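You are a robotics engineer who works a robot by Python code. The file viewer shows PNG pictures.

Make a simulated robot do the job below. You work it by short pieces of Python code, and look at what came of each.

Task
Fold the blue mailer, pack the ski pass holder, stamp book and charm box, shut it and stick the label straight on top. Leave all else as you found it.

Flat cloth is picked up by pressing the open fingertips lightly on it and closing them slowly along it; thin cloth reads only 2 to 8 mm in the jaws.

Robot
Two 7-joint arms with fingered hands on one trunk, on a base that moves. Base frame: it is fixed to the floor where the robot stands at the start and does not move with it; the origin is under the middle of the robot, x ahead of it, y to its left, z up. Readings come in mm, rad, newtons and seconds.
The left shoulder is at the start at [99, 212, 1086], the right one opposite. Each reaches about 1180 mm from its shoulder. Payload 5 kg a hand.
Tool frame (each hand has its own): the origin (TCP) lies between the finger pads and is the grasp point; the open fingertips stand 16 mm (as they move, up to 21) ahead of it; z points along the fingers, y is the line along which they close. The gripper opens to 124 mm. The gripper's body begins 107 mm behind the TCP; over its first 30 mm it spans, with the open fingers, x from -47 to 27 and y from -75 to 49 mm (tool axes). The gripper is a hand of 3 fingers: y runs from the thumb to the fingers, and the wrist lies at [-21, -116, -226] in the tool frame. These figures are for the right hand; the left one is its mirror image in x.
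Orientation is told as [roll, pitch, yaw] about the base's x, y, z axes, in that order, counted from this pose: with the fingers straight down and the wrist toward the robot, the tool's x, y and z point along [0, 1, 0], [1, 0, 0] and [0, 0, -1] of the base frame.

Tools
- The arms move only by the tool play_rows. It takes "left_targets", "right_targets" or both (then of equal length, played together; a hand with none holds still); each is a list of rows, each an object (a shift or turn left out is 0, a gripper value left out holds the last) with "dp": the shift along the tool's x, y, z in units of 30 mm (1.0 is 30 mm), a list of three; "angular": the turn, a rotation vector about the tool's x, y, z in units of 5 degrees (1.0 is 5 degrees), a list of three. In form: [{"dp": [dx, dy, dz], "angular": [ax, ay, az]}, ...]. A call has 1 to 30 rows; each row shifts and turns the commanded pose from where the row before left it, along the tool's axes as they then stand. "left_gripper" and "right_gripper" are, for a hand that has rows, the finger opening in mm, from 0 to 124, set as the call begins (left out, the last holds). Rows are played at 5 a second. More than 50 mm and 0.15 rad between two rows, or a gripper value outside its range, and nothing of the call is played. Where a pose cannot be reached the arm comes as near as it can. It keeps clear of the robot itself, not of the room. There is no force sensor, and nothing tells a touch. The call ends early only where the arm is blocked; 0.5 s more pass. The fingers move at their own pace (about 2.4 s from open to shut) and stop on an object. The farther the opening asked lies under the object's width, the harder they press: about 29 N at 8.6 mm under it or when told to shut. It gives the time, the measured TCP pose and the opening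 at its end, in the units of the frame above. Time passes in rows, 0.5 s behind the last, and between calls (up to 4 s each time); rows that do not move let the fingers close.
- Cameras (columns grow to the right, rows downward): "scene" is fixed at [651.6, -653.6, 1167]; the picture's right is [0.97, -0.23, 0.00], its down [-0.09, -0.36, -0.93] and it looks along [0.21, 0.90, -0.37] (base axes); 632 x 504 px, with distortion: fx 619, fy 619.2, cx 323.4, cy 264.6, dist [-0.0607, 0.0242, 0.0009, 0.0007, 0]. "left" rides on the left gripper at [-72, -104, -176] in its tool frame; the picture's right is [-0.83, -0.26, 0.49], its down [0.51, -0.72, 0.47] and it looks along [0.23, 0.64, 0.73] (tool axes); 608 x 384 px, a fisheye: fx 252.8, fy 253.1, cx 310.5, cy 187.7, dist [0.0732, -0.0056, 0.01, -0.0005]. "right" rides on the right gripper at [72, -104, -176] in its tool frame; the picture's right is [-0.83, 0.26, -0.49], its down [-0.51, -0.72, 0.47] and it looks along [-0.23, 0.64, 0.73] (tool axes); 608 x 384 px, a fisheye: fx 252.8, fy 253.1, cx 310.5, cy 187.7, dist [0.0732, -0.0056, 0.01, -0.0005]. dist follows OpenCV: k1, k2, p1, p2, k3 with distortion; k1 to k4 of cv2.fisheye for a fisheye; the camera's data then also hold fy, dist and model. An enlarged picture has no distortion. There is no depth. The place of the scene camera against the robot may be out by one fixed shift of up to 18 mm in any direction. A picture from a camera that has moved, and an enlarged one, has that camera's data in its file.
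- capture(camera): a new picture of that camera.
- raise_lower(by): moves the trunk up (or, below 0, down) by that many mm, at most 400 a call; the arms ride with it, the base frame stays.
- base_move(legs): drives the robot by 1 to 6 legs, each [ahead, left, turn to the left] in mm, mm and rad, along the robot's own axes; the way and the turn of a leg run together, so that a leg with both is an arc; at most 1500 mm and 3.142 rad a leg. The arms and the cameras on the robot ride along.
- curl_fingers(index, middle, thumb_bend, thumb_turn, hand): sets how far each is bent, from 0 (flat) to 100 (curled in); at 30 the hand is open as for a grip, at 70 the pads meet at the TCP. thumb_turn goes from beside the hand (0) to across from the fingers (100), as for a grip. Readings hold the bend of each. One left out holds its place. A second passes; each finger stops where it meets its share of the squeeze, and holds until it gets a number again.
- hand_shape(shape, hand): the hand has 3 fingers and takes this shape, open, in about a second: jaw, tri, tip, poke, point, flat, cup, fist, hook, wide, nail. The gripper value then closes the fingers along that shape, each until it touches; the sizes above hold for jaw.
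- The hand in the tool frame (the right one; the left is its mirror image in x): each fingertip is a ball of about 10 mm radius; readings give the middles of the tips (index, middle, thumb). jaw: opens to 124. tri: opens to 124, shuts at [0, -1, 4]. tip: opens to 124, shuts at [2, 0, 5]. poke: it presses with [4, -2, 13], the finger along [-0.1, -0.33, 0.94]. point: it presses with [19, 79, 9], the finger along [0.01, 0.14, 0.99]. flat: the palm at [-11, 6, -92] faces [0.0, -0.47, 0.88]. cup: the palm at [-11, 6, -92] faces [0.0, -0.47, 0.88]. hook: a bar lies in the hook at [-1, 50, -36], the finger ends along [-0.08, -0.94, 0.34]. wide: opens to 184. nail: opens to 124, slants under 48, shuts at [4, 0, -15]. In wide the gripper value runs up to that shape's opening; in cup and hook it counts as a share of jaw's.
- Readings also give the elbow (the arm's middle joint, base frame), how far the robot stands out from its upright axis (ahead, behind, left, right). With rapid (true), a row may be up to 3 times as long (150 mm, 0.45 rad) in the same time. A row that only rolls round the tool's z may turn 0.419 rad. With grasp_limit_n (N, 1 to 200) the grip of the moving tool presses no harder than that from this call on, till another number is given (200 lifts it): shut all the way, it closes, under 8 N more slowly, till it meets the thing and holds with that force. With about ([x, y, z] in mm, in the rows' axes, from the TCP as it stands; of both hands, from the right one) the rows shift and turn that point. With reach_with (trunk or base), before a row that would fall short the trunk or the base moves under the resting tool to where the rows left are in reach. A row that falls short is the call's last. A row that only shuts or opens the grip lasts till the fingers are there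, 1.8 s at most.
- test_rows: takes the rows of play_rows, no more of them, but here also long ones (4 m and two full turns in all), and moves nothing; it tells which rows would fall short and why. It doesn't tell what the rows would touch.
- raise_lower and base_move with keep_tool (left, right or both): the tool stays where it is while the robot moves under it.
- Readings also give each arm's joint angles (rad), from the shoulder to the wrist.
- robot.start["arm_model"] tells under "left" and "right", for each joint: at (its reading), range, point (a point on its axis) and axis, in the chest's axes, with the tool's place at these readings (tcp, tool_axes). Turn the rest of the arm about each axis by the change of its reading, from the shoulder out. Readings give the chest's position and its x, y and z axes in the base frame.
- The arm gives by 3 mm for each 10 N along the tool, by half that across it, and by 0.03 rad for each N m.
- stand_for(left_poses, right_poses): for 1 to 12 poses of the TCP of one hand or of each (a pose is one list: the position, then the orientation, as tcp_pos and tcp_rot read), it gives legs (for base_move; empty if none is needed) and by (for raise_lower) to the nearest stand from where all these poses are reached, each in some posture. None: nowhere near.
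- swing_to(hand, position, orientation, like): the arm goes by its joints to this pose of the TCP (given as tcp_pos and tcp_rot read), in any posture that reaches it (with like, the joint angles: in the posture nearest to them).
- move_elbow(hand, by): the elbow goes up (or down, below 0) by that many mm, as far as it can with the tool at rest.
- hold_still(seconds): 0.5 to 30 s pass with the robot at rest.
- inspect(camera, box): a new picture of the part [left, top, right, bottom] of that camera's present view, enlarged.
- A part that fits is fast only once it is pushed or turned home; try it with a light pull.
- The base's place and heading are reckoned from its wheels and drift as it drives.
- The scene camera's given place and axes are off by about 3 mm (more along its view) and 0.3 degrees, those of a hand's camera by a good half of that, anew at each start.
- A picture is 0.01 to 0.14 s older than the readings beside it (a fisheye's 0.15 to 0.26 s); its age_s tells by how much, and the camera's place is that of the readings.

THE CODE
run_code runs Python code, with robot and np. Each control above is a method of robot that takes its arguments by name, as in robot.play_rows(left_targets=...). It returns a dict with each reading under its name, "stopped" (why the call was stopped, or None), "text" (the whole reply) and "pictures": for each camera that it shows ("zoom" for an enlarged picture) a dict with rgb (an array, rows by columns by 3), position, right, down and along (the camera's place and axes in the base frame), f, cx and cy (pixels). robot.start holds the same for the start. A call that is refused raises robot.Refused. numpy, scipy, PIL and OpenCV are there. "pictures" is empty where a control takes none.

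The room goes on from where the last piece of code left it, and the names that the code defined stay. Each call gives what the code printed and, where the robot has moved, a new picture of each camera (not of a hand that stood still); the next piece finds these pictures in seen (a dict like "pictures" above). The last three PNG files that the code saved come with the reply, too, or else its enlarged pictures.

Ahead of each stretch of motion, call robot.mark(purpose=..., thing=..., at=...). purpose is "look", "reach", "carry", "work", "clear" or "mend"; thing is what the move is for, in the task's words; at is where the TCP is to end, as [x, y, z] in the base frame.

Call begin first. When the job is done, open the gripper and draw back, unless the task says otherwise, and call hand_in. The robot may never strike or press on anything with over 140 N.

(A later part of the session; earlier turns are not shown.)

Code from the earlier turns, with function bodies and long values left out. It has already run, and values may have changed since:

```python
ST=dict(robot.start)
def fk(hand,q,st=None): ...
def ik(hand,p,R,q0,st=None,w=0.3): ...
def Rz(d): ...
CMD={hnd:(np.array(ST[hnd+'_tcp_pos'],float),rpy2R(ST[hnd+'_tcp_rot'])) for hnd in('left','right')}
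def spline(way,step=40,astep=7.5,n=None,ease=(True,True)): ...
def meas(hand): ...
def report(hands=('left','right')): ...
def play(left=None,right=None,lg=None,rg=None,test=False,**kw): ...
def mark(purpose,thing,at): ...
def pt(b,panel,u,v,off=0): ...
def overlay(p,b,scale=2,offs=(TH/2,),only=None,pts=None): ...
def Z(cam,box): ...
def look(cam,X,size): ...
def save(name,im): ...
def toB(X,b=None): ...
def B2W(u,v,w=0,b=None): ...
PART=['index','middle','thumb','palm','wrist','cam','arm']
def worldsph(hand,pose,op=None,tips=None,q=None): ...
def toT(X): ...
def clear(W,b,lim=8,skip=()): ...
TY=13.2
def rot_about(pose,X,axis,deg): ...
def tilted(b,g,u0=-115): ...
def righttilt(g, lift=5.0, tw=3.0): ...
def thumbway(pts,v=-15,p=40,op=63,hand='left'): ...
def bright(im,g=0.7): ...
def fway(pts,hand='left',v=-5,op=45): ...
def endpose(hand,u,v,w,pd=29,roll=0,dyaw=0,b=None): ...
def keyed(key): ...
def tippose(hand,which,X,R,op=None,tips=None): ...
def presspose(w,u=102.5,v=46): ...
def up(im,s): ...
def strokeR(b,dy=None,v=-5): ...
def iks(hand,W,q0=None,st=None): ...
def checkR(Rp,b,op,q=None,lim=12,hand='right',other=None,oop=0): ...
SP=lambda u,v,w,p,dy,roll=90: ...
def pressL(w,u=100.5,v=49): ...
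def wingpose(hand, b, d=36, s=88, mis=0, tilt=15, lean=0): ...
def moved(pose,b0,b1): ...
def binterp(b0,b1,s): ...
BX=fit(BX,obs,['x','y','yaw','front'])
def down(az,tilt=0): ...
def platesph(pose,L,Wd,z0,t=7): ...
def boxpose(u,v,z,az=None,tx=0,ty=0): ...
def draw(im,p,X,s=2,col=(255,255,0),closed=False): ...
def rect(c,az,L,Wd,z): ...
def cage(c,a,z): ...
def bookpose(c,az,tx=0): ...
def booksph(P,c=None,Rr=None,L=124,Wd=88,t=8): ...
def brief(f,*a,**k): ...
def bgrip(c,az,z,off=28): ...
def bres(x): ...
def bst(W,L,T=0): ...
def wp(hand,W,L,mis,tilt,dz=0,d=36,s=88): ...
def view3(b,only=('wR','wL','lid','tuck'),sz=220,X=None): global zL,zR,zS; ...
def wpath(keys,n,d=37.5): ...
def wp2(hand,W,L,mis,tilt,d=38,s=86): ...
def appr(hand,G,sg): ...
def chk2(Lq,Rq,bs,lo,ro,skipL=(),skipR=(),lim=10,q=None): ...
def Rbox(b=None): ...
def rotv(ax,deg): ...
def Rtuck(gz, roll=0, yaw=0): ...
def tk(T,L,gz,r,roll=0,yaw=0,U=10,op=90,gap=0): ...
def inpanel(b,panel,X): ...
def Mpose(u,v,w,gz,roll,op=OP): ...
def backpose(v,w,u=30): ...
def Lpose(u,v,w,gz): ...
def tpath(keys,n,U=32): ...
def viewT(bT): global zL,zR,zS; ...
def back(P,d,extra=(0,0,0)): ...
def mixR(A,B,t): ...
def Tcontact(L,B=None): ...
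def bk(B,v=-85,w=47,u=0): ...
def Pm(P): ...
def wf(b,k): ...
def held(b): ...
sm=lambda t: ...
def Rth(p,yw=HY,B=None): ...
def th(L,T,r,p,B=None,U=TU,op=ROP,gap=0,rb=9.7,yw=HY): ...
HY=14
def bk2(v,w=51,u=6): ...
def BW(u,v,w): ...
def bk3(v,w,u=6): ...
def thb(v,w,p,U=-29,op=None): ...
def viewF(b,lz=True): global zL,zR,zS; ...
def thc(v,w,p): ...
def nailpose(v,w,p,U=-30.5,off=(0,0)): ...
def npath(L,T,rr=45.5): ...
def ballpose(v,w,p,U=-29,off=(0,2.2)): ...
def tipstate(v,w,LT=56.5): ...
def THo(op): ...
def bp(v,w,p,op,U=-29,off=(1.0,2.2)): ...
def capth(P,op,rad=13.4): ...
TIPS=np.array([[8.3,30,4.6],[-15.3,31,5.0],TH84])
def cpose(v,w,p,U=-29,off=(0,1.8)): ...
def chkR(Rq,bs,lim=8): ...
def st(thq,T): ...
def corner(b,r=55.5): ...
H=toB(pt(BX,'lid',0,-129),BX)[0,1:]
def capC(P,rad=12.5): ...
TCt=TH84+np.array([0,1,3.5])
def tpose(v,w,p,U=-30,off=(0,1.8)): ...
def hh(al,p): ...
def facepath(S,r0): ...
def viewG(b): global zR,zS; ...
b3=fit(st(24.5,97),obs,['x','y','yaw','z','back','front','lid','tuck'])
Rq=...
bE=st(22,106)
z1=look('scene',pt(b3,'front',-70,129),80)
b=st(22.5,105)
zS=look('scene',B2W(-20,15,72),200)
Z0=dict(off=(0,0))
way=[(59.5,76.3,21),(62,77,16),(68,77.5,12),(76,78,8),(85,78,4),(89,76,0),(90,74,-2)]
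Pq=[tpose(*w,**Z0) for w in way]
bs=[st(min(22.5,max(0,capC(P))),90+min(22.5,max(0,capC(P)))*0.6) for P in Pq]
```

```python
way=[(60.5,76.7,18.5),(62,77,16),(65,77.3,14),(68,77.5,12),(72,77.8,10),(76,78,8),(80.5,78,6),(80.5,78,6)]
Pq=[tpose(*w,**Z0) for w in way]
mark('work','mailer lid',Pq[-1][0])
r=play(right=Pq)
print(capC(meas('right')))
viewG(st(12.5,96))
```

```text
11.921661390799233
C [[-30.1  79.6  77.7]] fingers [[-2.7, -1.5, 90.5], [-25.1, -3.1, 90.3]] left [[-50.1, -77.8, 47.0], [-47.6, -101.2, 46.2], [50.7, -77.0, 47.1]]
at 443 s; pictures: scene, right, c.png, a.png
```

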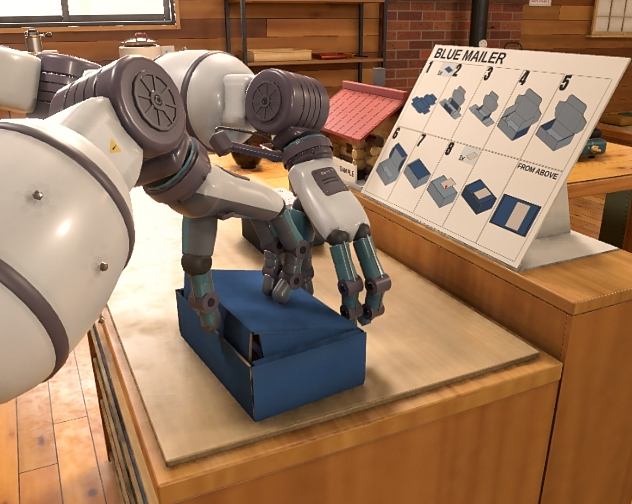

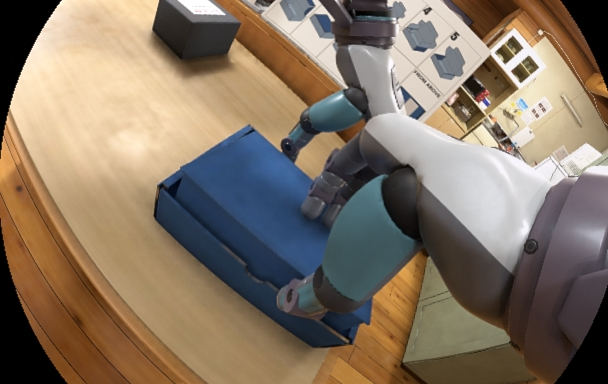

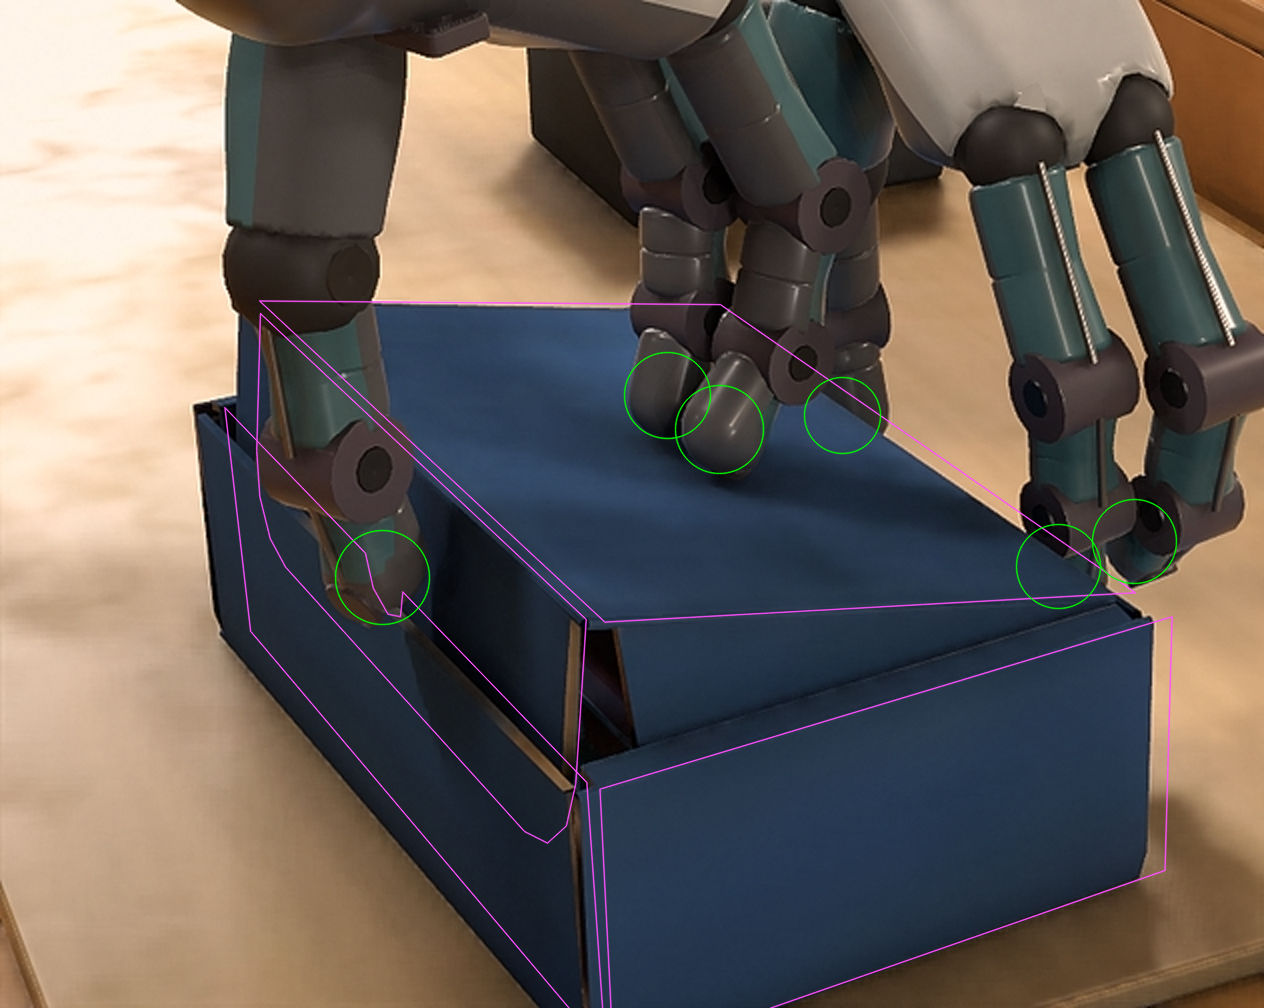

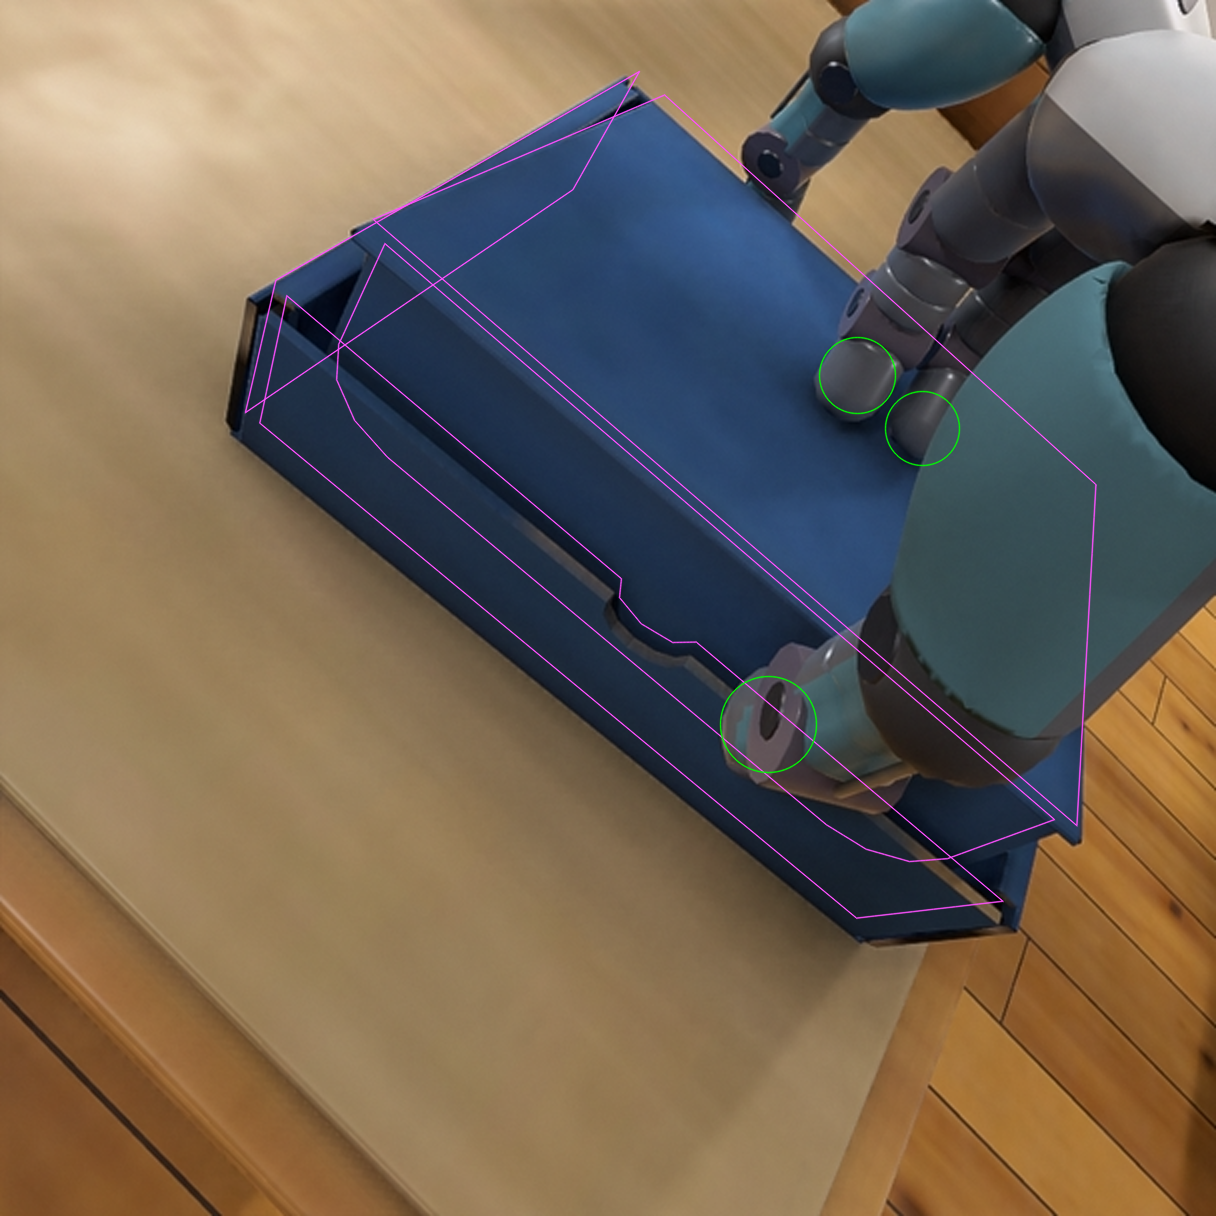

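```python
way=[(82,78,3.5),(83.5,78,0.5),(85,78,-2),(86,77.7,-4),(86.5,77.5,-5.5),(86.5,77.5,-6.5)]
Pq=[tpose(*w,**Z0) for w in way]
for w,P in zip(way,Pq):
    f=[toB(P[0]+P[1]@t+[0,0,1.8],BX)[0].round(1) for t in TIPS[:2]]
    print(w,round(capC(P),1),f)
bs=[st(min(22.5,max(0,capC(P))),90+min(22.5,max(0,capC(P)))*0.6) for P in Pq]
chkR(Pq,bs)
print(ST['right_fingertips'])
```

```text
(82, 78, 3.5) 9.3 [array([-2.3,  5.5, 87.6]), array([-24.9,  -1.2,  87.6])]
(83.5, 78, 0.5) 6.2 [array([-2.3,  6.7, 83.6]), array([-24.9,  -0. ,  83.2])]
(85, 78, -2) 3.4 [array([-2.3,  8.1, 80.2]), array([-24.9,   1.4,  79.6])]
(86, 77.7, -4) 0.7 [array([-2.3,  9.1, 77.2]), array([-24.9,   2.5,  76.4])]
(86.5, 77.5, -5.5) -1.2 [array([-2.3,  9.7, 75. ]), array([-24.9,   3.1,  74. ])]
(86.5, 77.5, -6.5) -2.4 [array([-2.3,  9.8, 73.7]), array([-24.9,   3.2,  72.5])]
0 {'lid:index': 1, 'lid:middle': 2} (25, 'middle', 'palm') cap [12.6, 13.7] s 75 q4 2.04 
1 {'lid:index': 1, 'lid:middle': 1} (24, 'middle', 'palm') cap [12.6, 13.0] s 74 q4 2.01 
2 {'lid:index': 1, 'lid:middle': 0} (24, 'middle', 'palm') cap [12.8, 12.5] s 75 q4 1.99 
3 {'lid:index': 1, 'lid:middle': 0} (24, 'middle', 'palm') cap [13.3, 12.5] s 75 q4 1.97 
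4 {'lid:index': 0, 'lid:middle': -1} (23, 'middle', 'palm') cap [12.0, 11.0] s 76 q4 1.96 
5 {'lid:index': -1, 'lid:middle': -2} (22, 'middle', 'palm') cap [10.7, 9.5] s 76 q4 1.94 
[[6.9, 34.9, 3.5], [-15.3, 31.0, 3.9], [0.4, -52.2, 2.9]]
at 443 s; pictures: none, as the robot has not moved
```

```python
Pq=Pq[:5]+[Pq[4]]
mark('work','mailer lid',Pq[-1][0])
r=play(right=Pq)
print(capC(meas('right')), meas('right')[0]-CMD['right'][0], ST['right_fingertips'])
viewG(st(0.5,90))
```

```text
1.010713572412707 [0.7 0.5 2.6] [[9.1, 38.3, 5.1], [-15.3, 31.0, 3.9], [0.4, -52.2, 2.9]]
C [[-29.4  85.7  79.8]] fingers [[0.6, 0.9, 74.8], [-24.8, 2.1, 76.0]] left [[-49.9, -78.0, 46.9], [-47.4, -101.3, 46.1], [50.8, -77.1, 47.0]]
at 445 s; pictures: scene, right, c.png, a.png
```

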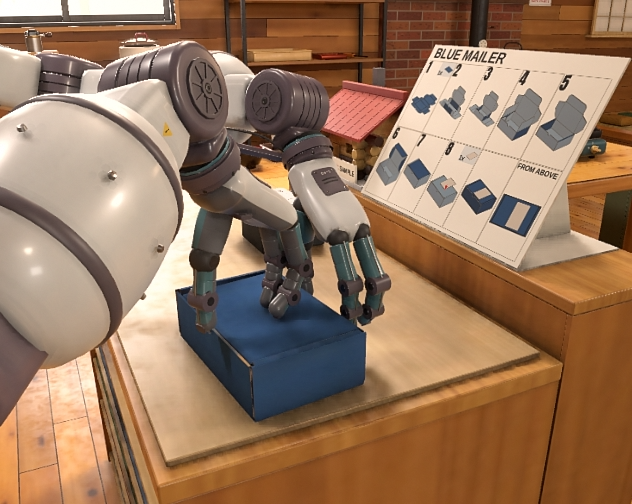

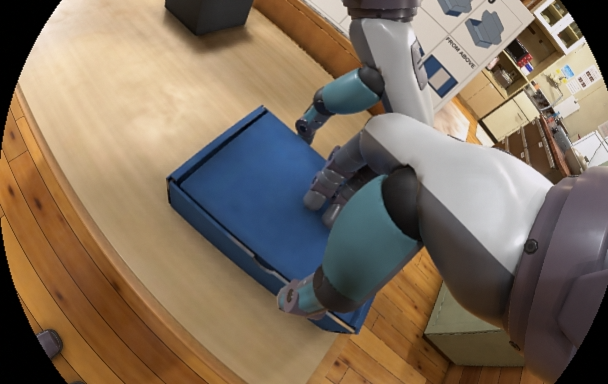

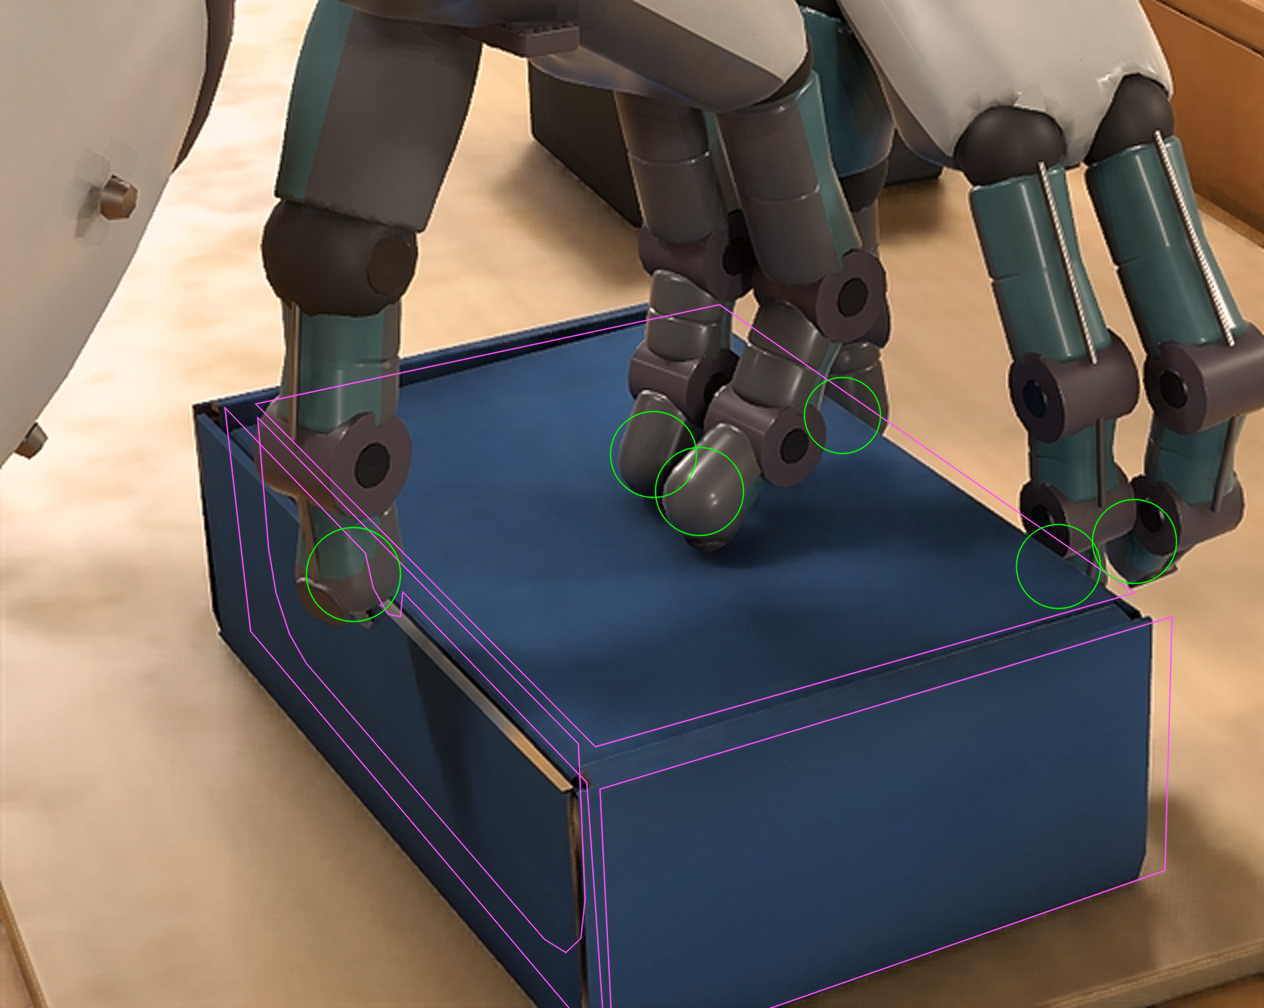

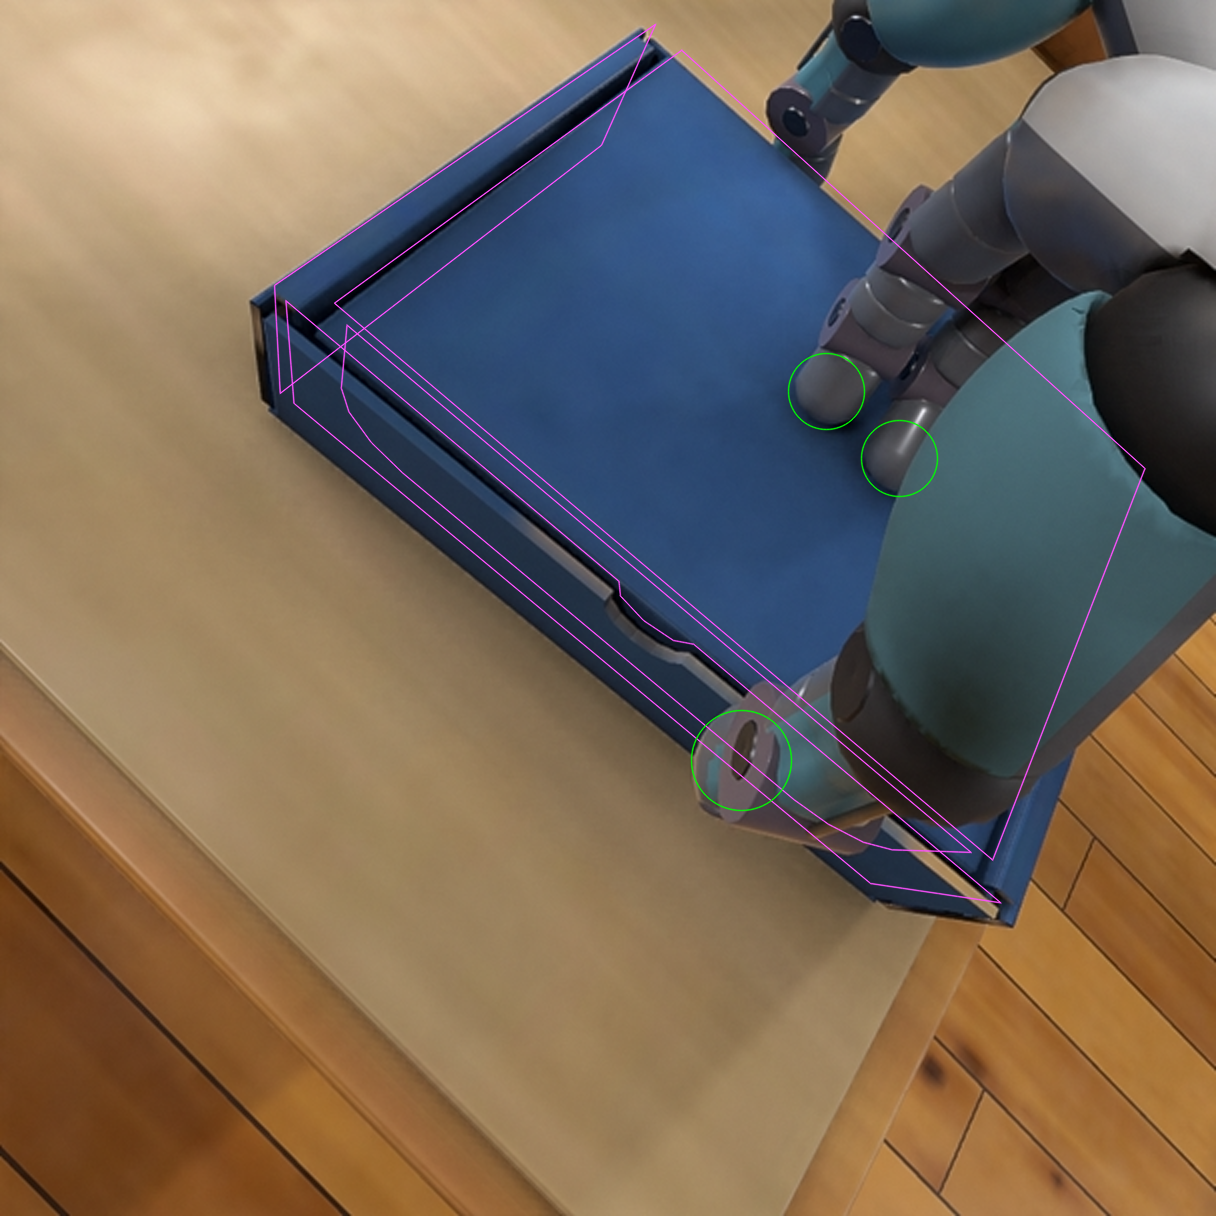

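```python
z1=look('scene',B2W(-95,40,55),110); save('a.png',z1['rgb'])
z2=look('right',B2W(90,50,63),110); save('b.png',z2['rgb'])
z3=Z('scene',[470,140,580,250]); save('c.png',z3['rgb'])
```

```text
at 445 s; pictures: a.png, b.png, c.png
```

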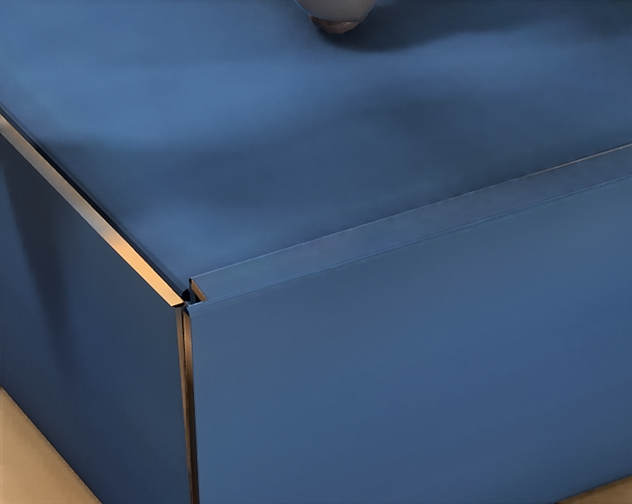

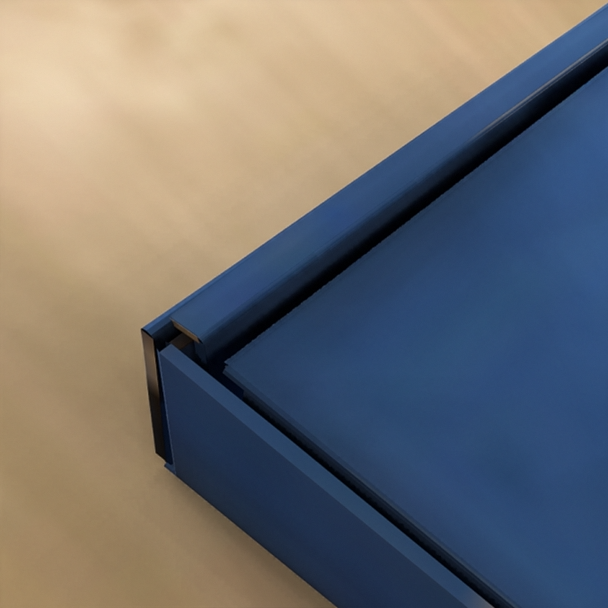

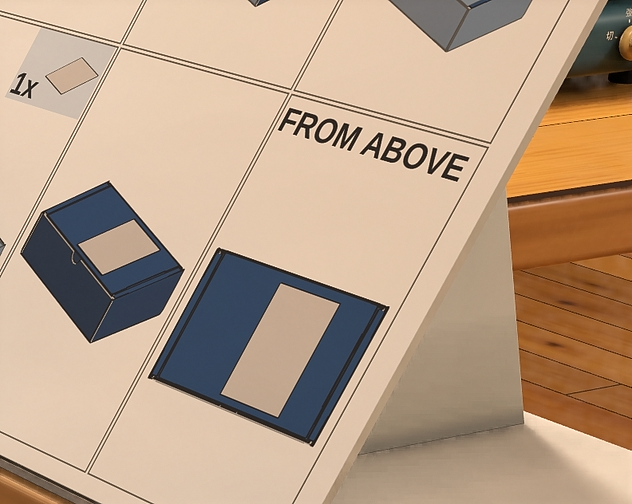

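```python
import cv2
z3=Z('scene',[488,186,548,244]); im=z3['rgb']; print(im.shape)
save('a.png',cv2.resize(im,None,fx=2,fy=2,interpolation=cv2.INTER_CUBIC))
z4=Z('scene',[410,130,510,220]); save('b.png',cv2.resize(z4['rgb'],None,fx=2,fy=2,interpolation=cv2.INTER_CUBIC))
```

```text
(504, 632, 3)
at 445 s; pictures: a.png, b.png
```

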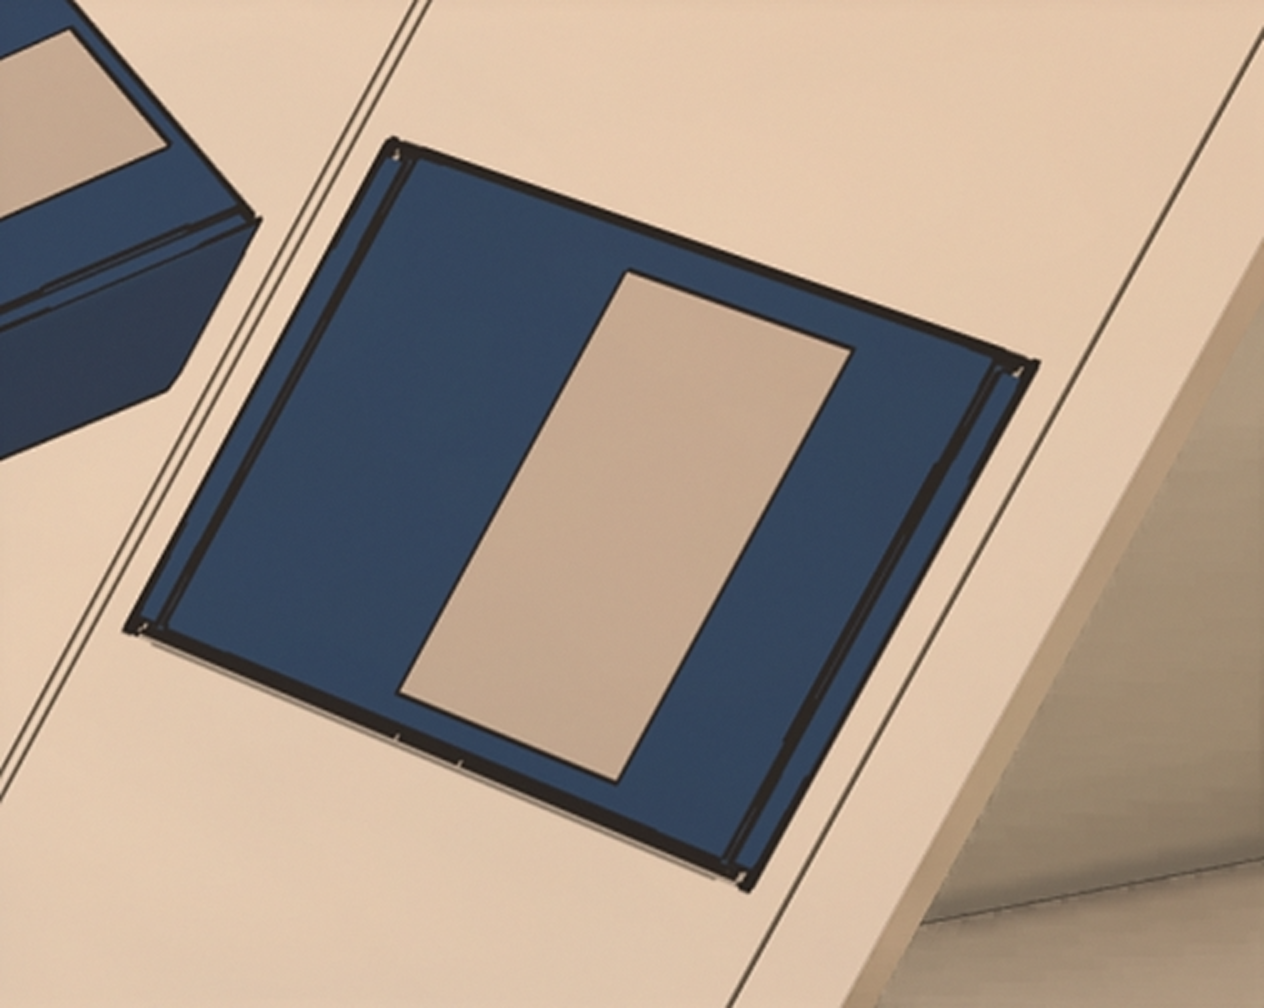

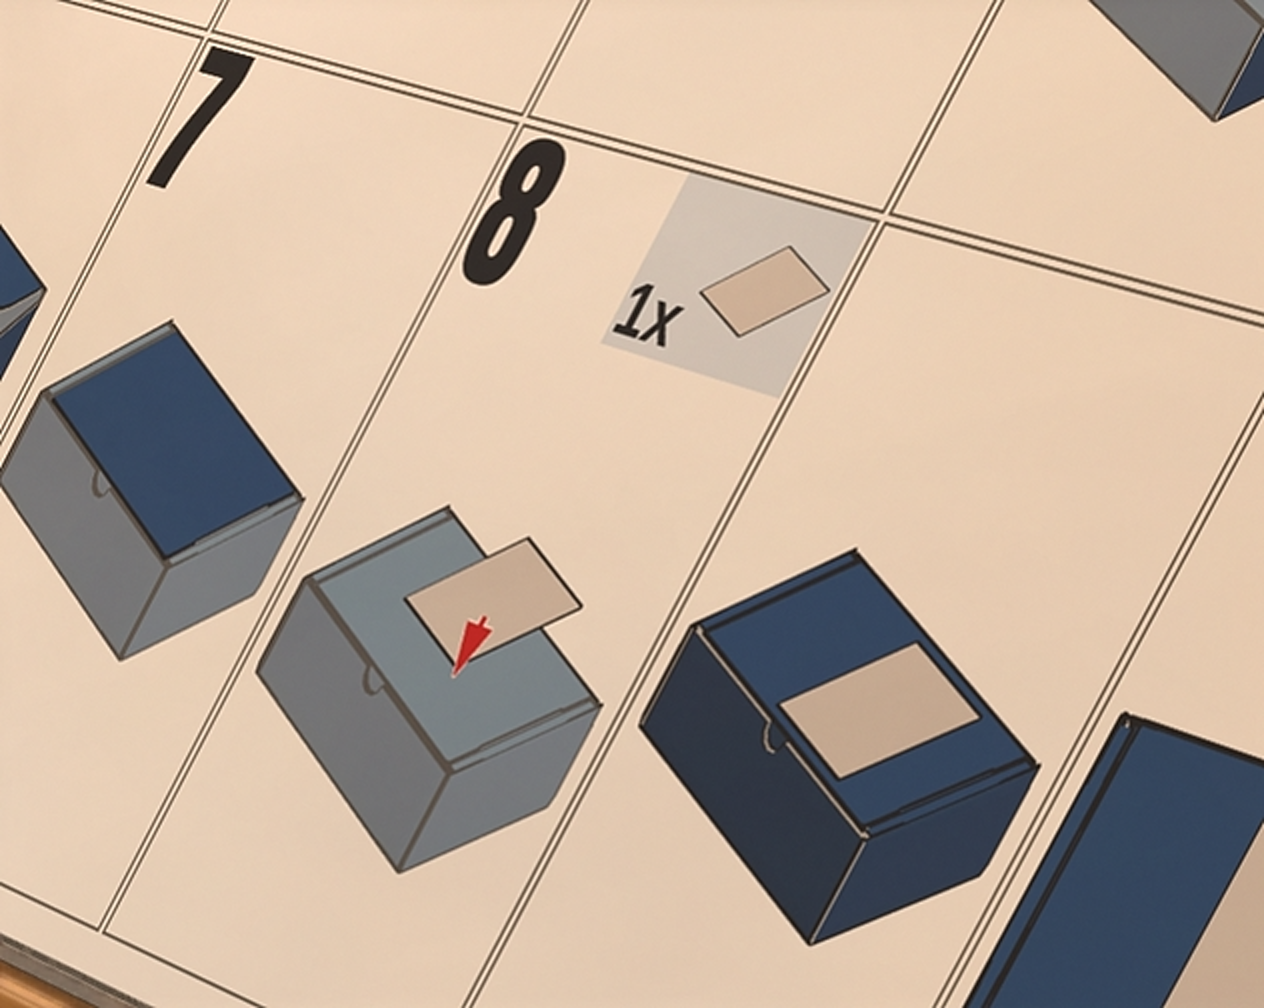

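```python
src=np.float32([[389,137],[1039,363],[749,891],[124,631]])
dst=np.float32([[110.5,-69],[-110.5,-69],[-110.5,69],[110.5,69]])
Hm=cv2.getPerspectiveTransform(src,dst)
lab=np.float32([[626,269],[855,349],[618,784],[397,692],[397,737],[460,763]])
o=cv2.perspectiveTransform(lab[None],Hm)[0]; print(o.round(1)); print(o[:4].mean(0))
zS=look('scene',B2W(-20,15,50),250); save('c.png',cv2.resize(zS['rgb'],None,fx=2,fy=2,interpolation=cv2.INTER_CUBIC))
zR=look('right',B2W(10,20,60),280); save('a.png',cv2.resize(zR['rgb'],None,fx=2,fy=2,interpolation=cv2.INTER_CUBIC))
zD=look('right',np.array([807,440,863.]),110); save('b.png',cv2.resize(zD['rgb'],None,fx=2,fy=2,interpolation=cv2.INTER_CUBIC))
```

```text
[[ 18.5 -57.7]
 [-58.6 -57.9]
 [-58.8  57.5]
 [ 18.4  57.2]
 [ 11.3  67.3]
 [-10.9  67.3]]
[-20.1  -0.2]
at 445 s; pictures: c.png, a.png, b.png
```

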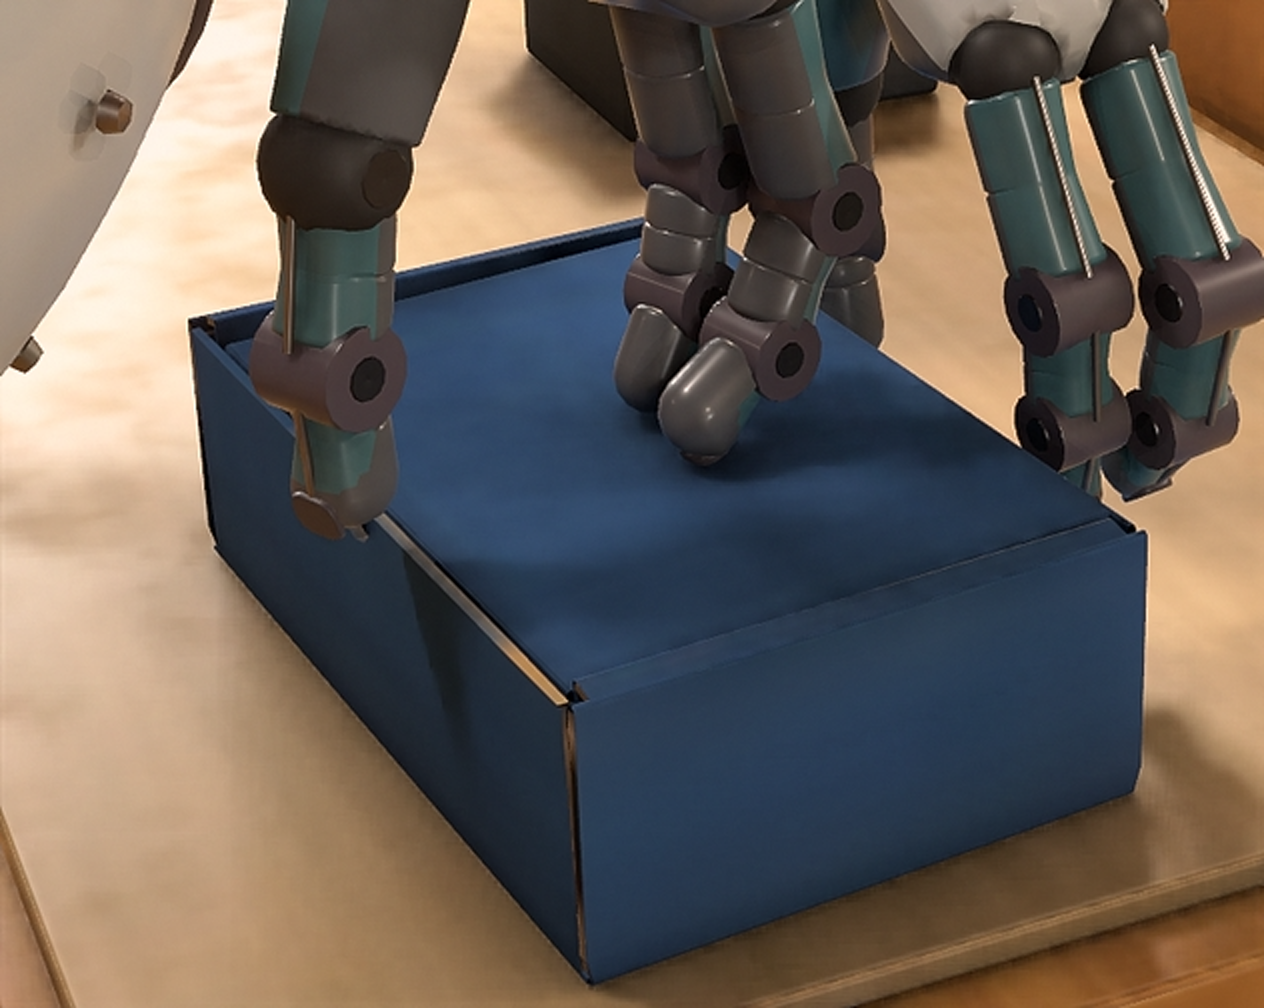

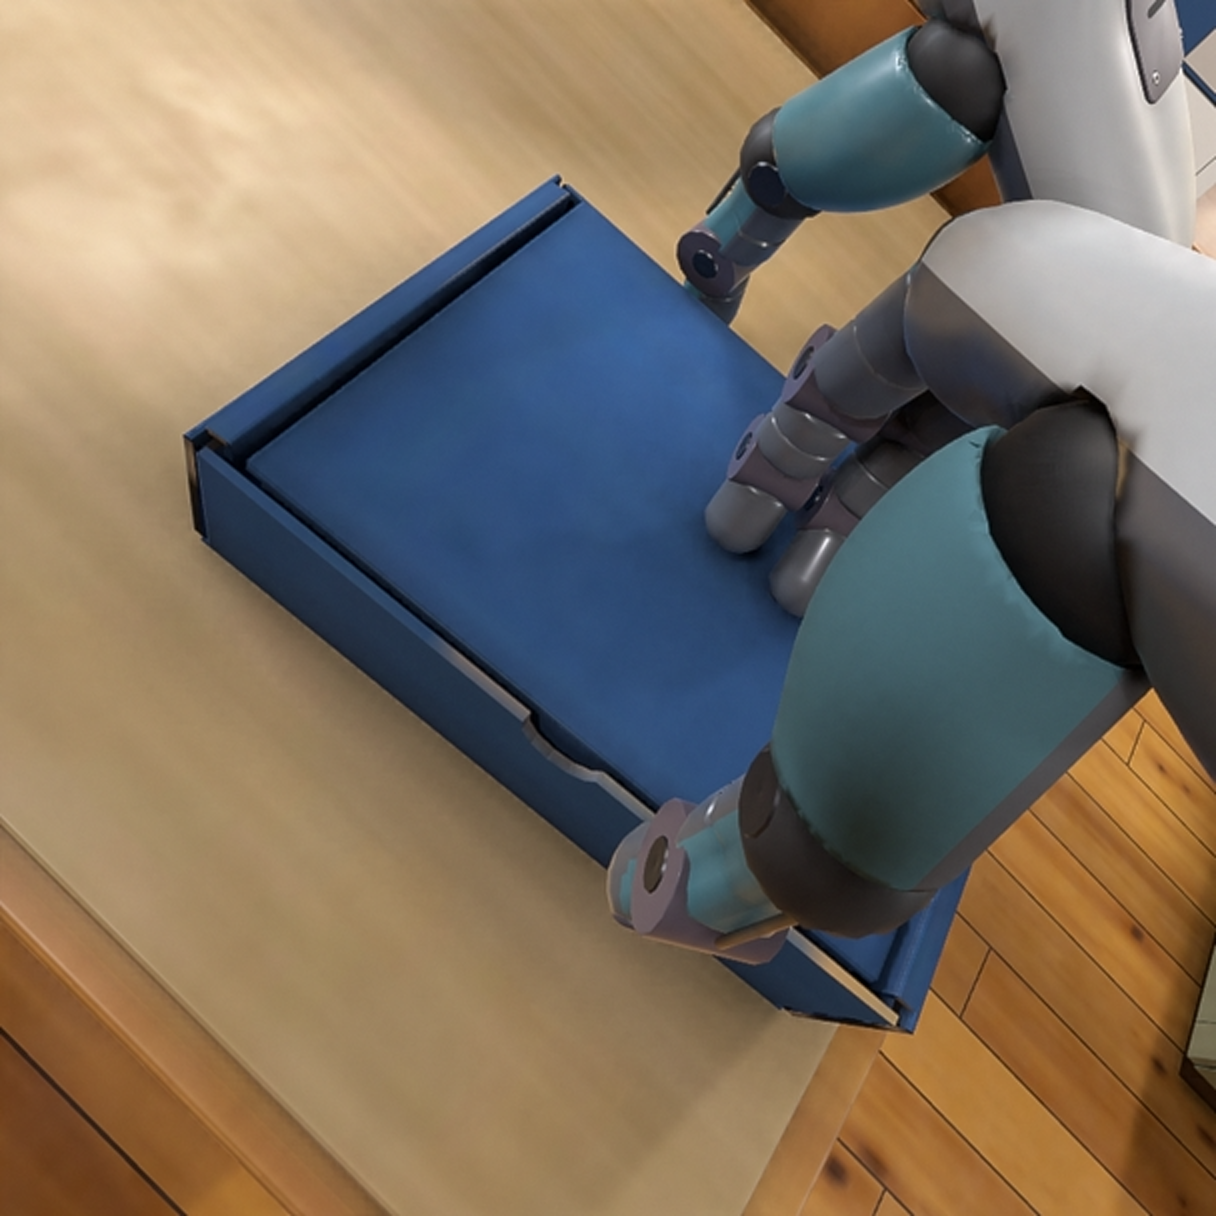

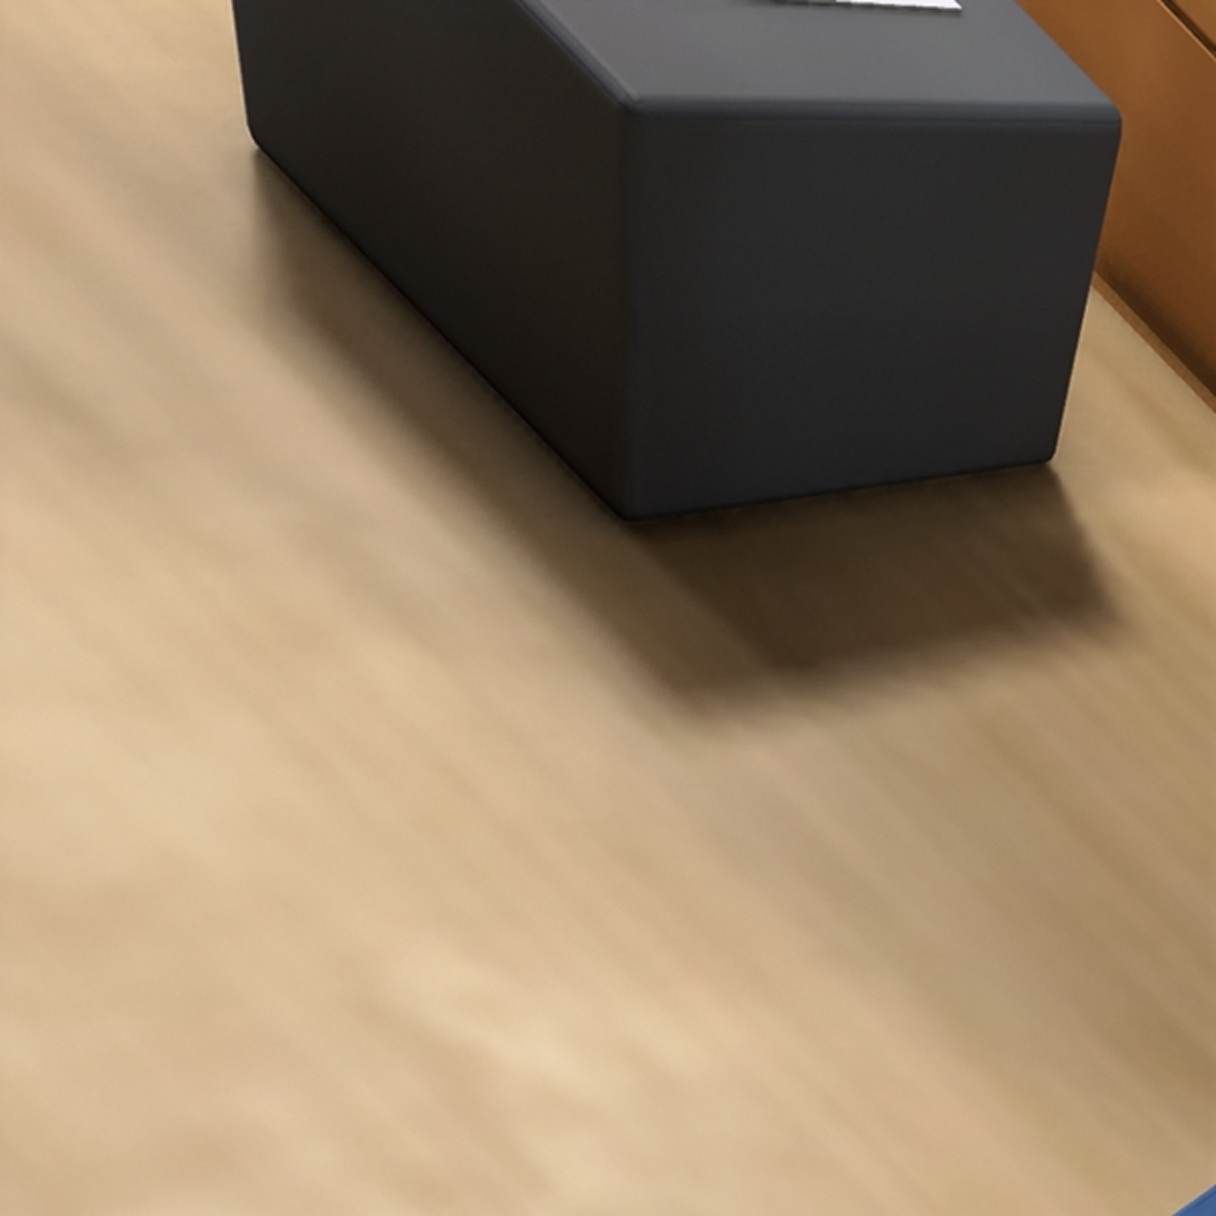

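```python
print(PART)
LC=np.array([(756.5,482,863),(830.7,499.4,863),(856.6,389,863),(784,372,863)])
print(toT(LC).round(1))
def FW(az,pd,roll=0):
    # tool z at azimuth az, pitched down pd, thumb on top
    z=np.array([np.cos(np.radians(az))*np.cos(np.radians(pd)),np.sin(np.radians(az))*np.cos(np.radians(pd)),-np.sin(np.radians(pd))])
    x=np.array([np.sin(np.radians(az)),-np.cos(np.radians(az)),0.]); y=np.cross(z,x)
    return np.c_[x,y,z]@Rz(roll)
R=FW(-76.8,0); print(R.round(2))
E=LC[:2].mean(0); el=Rz(TY)@[0,1,0]; en=Rz(TY)@[1,0,0]
q=np.array(ST['left_joint angles'])
for pd in (0,10,20):
  for op in (40,0):
    P=(E-el*10,FW(-76.8,pd)); qq,e=ik('left',*P,q); A=worldsph('left',P,op,q=qq); print(pd,op,qq.round(2),round(e,1),clear(A,None,25))
for pd in (10,15,20,30):
    P=(BW(-20,6+47,63+100*np.sin(np.radians(pd))),FW(18.2,pd)); qq,e=ik('left',*P,q); A=worldsph('left',P,0,q=qq); print(pd,qq.round(2),round(e,1),clear(A,dict(st(0,90),x=BX['x']-6*.95,y=BX['y']-6*.31),25))
```

```text
['index', 'middle', 'thumb', 'palm', 'wrist', 'cam', 'arm']
[[295.4 344.6 863. ]
 [371.6 344.6 863. ]
 [371.6 231.2 863. ]
 [297.1 231.3 863. ]]
[[-1.   0.   0.2]
 [-0.2  0.  -1. ]
 [ 0.  -1.   0. ]]
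0 40 [ 1.6  1.1 -1.3  1.   2.4 -1.3  1.4] 0.0 {'mat:index': 13, 'mat:middle': 3, 'counter:index': 23, 'counter:middle': 12, 'disp:index': 4, 'disp:middle': 4, 'disp:thumb': 23}
0 0 [ 1.6  1.1 -1.3  1.   2.4 -1.3  1.4] 0.0 {'mat:index': 25, 'mat:middle': 18, 'disp:index': 4, 'disp:middle': 4, 'disp:thumb': 8}
10 40 [ 1.6  1.1 -1.3  1.1  2.2 -1.3  1.6] 0.0 {'mat:index': 21, 'mat:middle': 11, 'counter:middle': 20, 'disp:index': 10, 'disp:middle': 9, 'disp:thumb': 20, 'cabin:cam': 43}
10 0 [ 1.6  1.1 -1.3  1.1  2.2 -1.3  1.6] 0.0 {'disp:index': 6, 'disp:middle': 5, 'disp:thumb': 6, 'cabin:cam': 43}
20 40 [ 1.6  1.1 -1.3  1.2  2.  -1.3  1.7] 0.0 {'mat:middle': 20, 'disp:index': 15, 'disp:middle': 15, 'disp:thumb': 16, 'cabin:cam': 27}
20 0 [ 1.6  1.1 -1.3  1.2  2.  -1.3  1.7] 0.0 {'disp:index': 8, 'disp:middle': 7, 'disp:thumb': 4, 'cabin:cam': 27}
10 [ 1.6  0.3 -1.6  2.   0.4 -1.9 -1.3] 0.0 {'front:index': -7, 'front:middle': -9, 'front:thumb': 24, 'lid:index': -11, 'lid:middle': -10, 'lid:thumb': 15, 'tuck:index': -11, 'tuck:middle': -8, 'tuck:thumb': 22}
15 [ 1.7  0.3 -1.5  2.   0.6 -1.9 -1.3] 0.0 {'front:index': -4, 'front:middle': -7, 'lid:index': -4, 'lid:middle': -10, 'lid:thumb': 23, 'tuck:index': -4, 'tuck:middle': -10}
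20 [ 1.7  0.3 -1.5  2.   0.7 -1.9 -1.3] 0.0 {'front:index': 6, 'front:middle': 0, 'lid:index': 6, 'lid:middle': -1, 'tuck:index': 6, 'tuck:middle': -1}
30 [ 1.8  0.3 -1.4  1.9  0.9 -1.8 -1.3] 0.0 {'front:middle': 18, 'lid:middle': 19, 'tuck:middle': 19}
at 445 s; pictures: none, as the robot has not moved
```

```python
BN=dict(st(-1,90),x=BX['x']-6*.95,y=BX['y']-6*.31)
q0=np.array(ST['left_joint angles'])
for daz in (0,-15,-30):
    P1=(E-el*10,FW(-76.8+daz,10)); q1,e=ik('left',*P1,q0)
    P2=(BW(-20,6+47,63+36),FW(18.2+daz,21))
    way=[P1,(E+el*30+[0,0,60],FW(-70+daz,12)),(np.array([700,200,950.]),FW(-25+daz,18)),(P2[0]+[0,0,40],P2[1]),P2]
    q=q1; print('daz',daz)
    for i,P in enumerate(spline(way,step=60,astep=12)):
        q,e=ik('left',*P,q); 
        if i%2==0 or e>1: print(i,P[0].round(),q.round(2).tolist(),round(e,1),fk('left',q)[2][3].round())
    print('end',q.round(2).tolist())
```

```text
daz 0
0 [793. 499. 886.] [1.63, 1.15, -1.26, 1.13, 2.2, -1.29, 1.63] 0.0 [ 287.  635. 1121.]
2 [763. 472. 938.] [1.64, 1.36, -1.26, 1.57, 2.04, -1.01, 2.16] 0.0 [ 204.  673. 1161.]
4 [731. 360. 946.] [1.63, 1.39, -1.26, 1.96, 1.61, -0.84, 2.89] 0.0 [ 191.  677. 1167.]
6 [706. 246. 950.] [0.83, 0.39, 0.04, 2.2, 0.72, -1.86, 3.0] 0.0 [250. 394. 800.]
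8 [694. 129. 949.] [0.83, -0.11, -0.09, 2.28, 0.01, -2.01, 3.0] 1.4 [259. 157. 769.]
10 [686.  13. 942.] [0.76, -0.4, -0.28, 2.2, -0.48, -1.91, 3.0] 32.7 [217.  16. 794.]
11 [684. -36. 933.] [0.74, -0.4, -0.37, 2.15, -0.57, -1.89, 3.0] 83.9 [208.  14. 793.]
12 [683. -42. 908.] [0.7, -0.4, -0.36, 2.13, -0.58, -1.84, 3.0] 101.3 [191.  14. 788.]
13 [683. -42. 888.] [0.66, -0.4, -0.35, 2.13, -0.55, -1.79, 3.0] 101.8 [174.  14. 784.]
end [0.66, -0.4, -0.35, 2.13, -0.55, -1.79, 3.0]
daz -15
0 [793. 499. 886.] [1.68, 1.01, -1.23, 0.88, 2.14, -1.56, 1.37] 0.0 [ 345.  598. 1109.]
2 [763. 472. 938.] [1.66, 1.27, -1.23, 1.39, 2.12, -1.24, 1.86] 0.0 [ 243.  659. 1148.]
4 [731. 360. 946.] [1.64, 1.35, -1.25, 1.83, 1.86, -0.95, 2.45] 0.0 [ 206.  672. 1161.]
6 [706. 246. 950.] [0.9, 0.86, -0.23, 2.11, 1.18, -1.46, 3.0] 0.0 [229. 570. 927.]
8 [694. 129. 949.] [0.86, 0.1, -0.09, 2.26, 0.4, -2.0, 3.0] 0.0 [274. 257. 774.]
9 [690.  71. 947.] [0.83, -0.11, -0.18, 2.26, 0.06, -2.01, 3.0] 1.8 [260. 152. 770.]
10 [686.  13. 942.] [0.78, -0.34, -0.26, 2.21, -0.29, -1.95, 3.0] 0.0 [231.  44. 787.]
11 [684. -36. 933.] [0.74, -0.4, -0.35, 2.16, -0.46, -1.89, 3.0] 38.7 [208.  14. 792.]
12 [683. -42. 908.] [0.69, -0.4, -0.35, 2.14, -0.48, -1.83, 3.0] 55.1 [188.  14. 787.]
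13 [683. -42. 888.] [0.65, -0.4, -0.34, 2.13, -0.46, -1.77, 3.0] 54.9 [173.  15. 783.]
end [0.65, -0.4, -0.34, 2.13, -0.46, -1.77, 3.0]
daz -30
0 [793. 499. 886.] [1.76, 0.82, -1.22, 0.55, 2.0, -1.82, 1.06] 0.0 [ 416.  538. 1108.]
2 [763. 472. 938.] [1.69, 1.15, -1.22, 1.2, 2.12, -1.48, 1.6] 0.0 [ 290.  636. 1136.]
4 [731. 360. 946.] [1.66, 1.29, -1.24, 1.68, 2.0, -1.13, 2.1] 0.0 [ 235.  662. 1151.]
6 [706. 246. 950.] [1.65, 1.26, -1.25, 2.0, 1.66, -0.96, 2.72] 0.0 [ 245.  658. 1146.]
8 [694. 129. 949.] [0.91, 0.37, -0.17, 2.2, 0.79, -1.86, 3.0] 0.0 [283. 380. 810.]
10 [686.  13. 942.] [0.85, -0.13, -0.27, 2.22, 0.09, -2.01, 3.0] 0.3 [265. 141. 774.]
12 [683. -42. 908.] [0.71, -0.4, -0.33, 2.14, -0.38, -1.85, 3.0] 9.2 [195.  15. 789.]
13 [683. -42. 888.] [0.67, -0.4, -0.32, 2.12, -0.38, -1.8, 3.0] 8.2 [180.  15. 785.]
end [0.67, -0.4, -0.32, 2.12, -0.38, -1.8, 3.0]
at 445 s; pictures: none, as the robot has not moved
```

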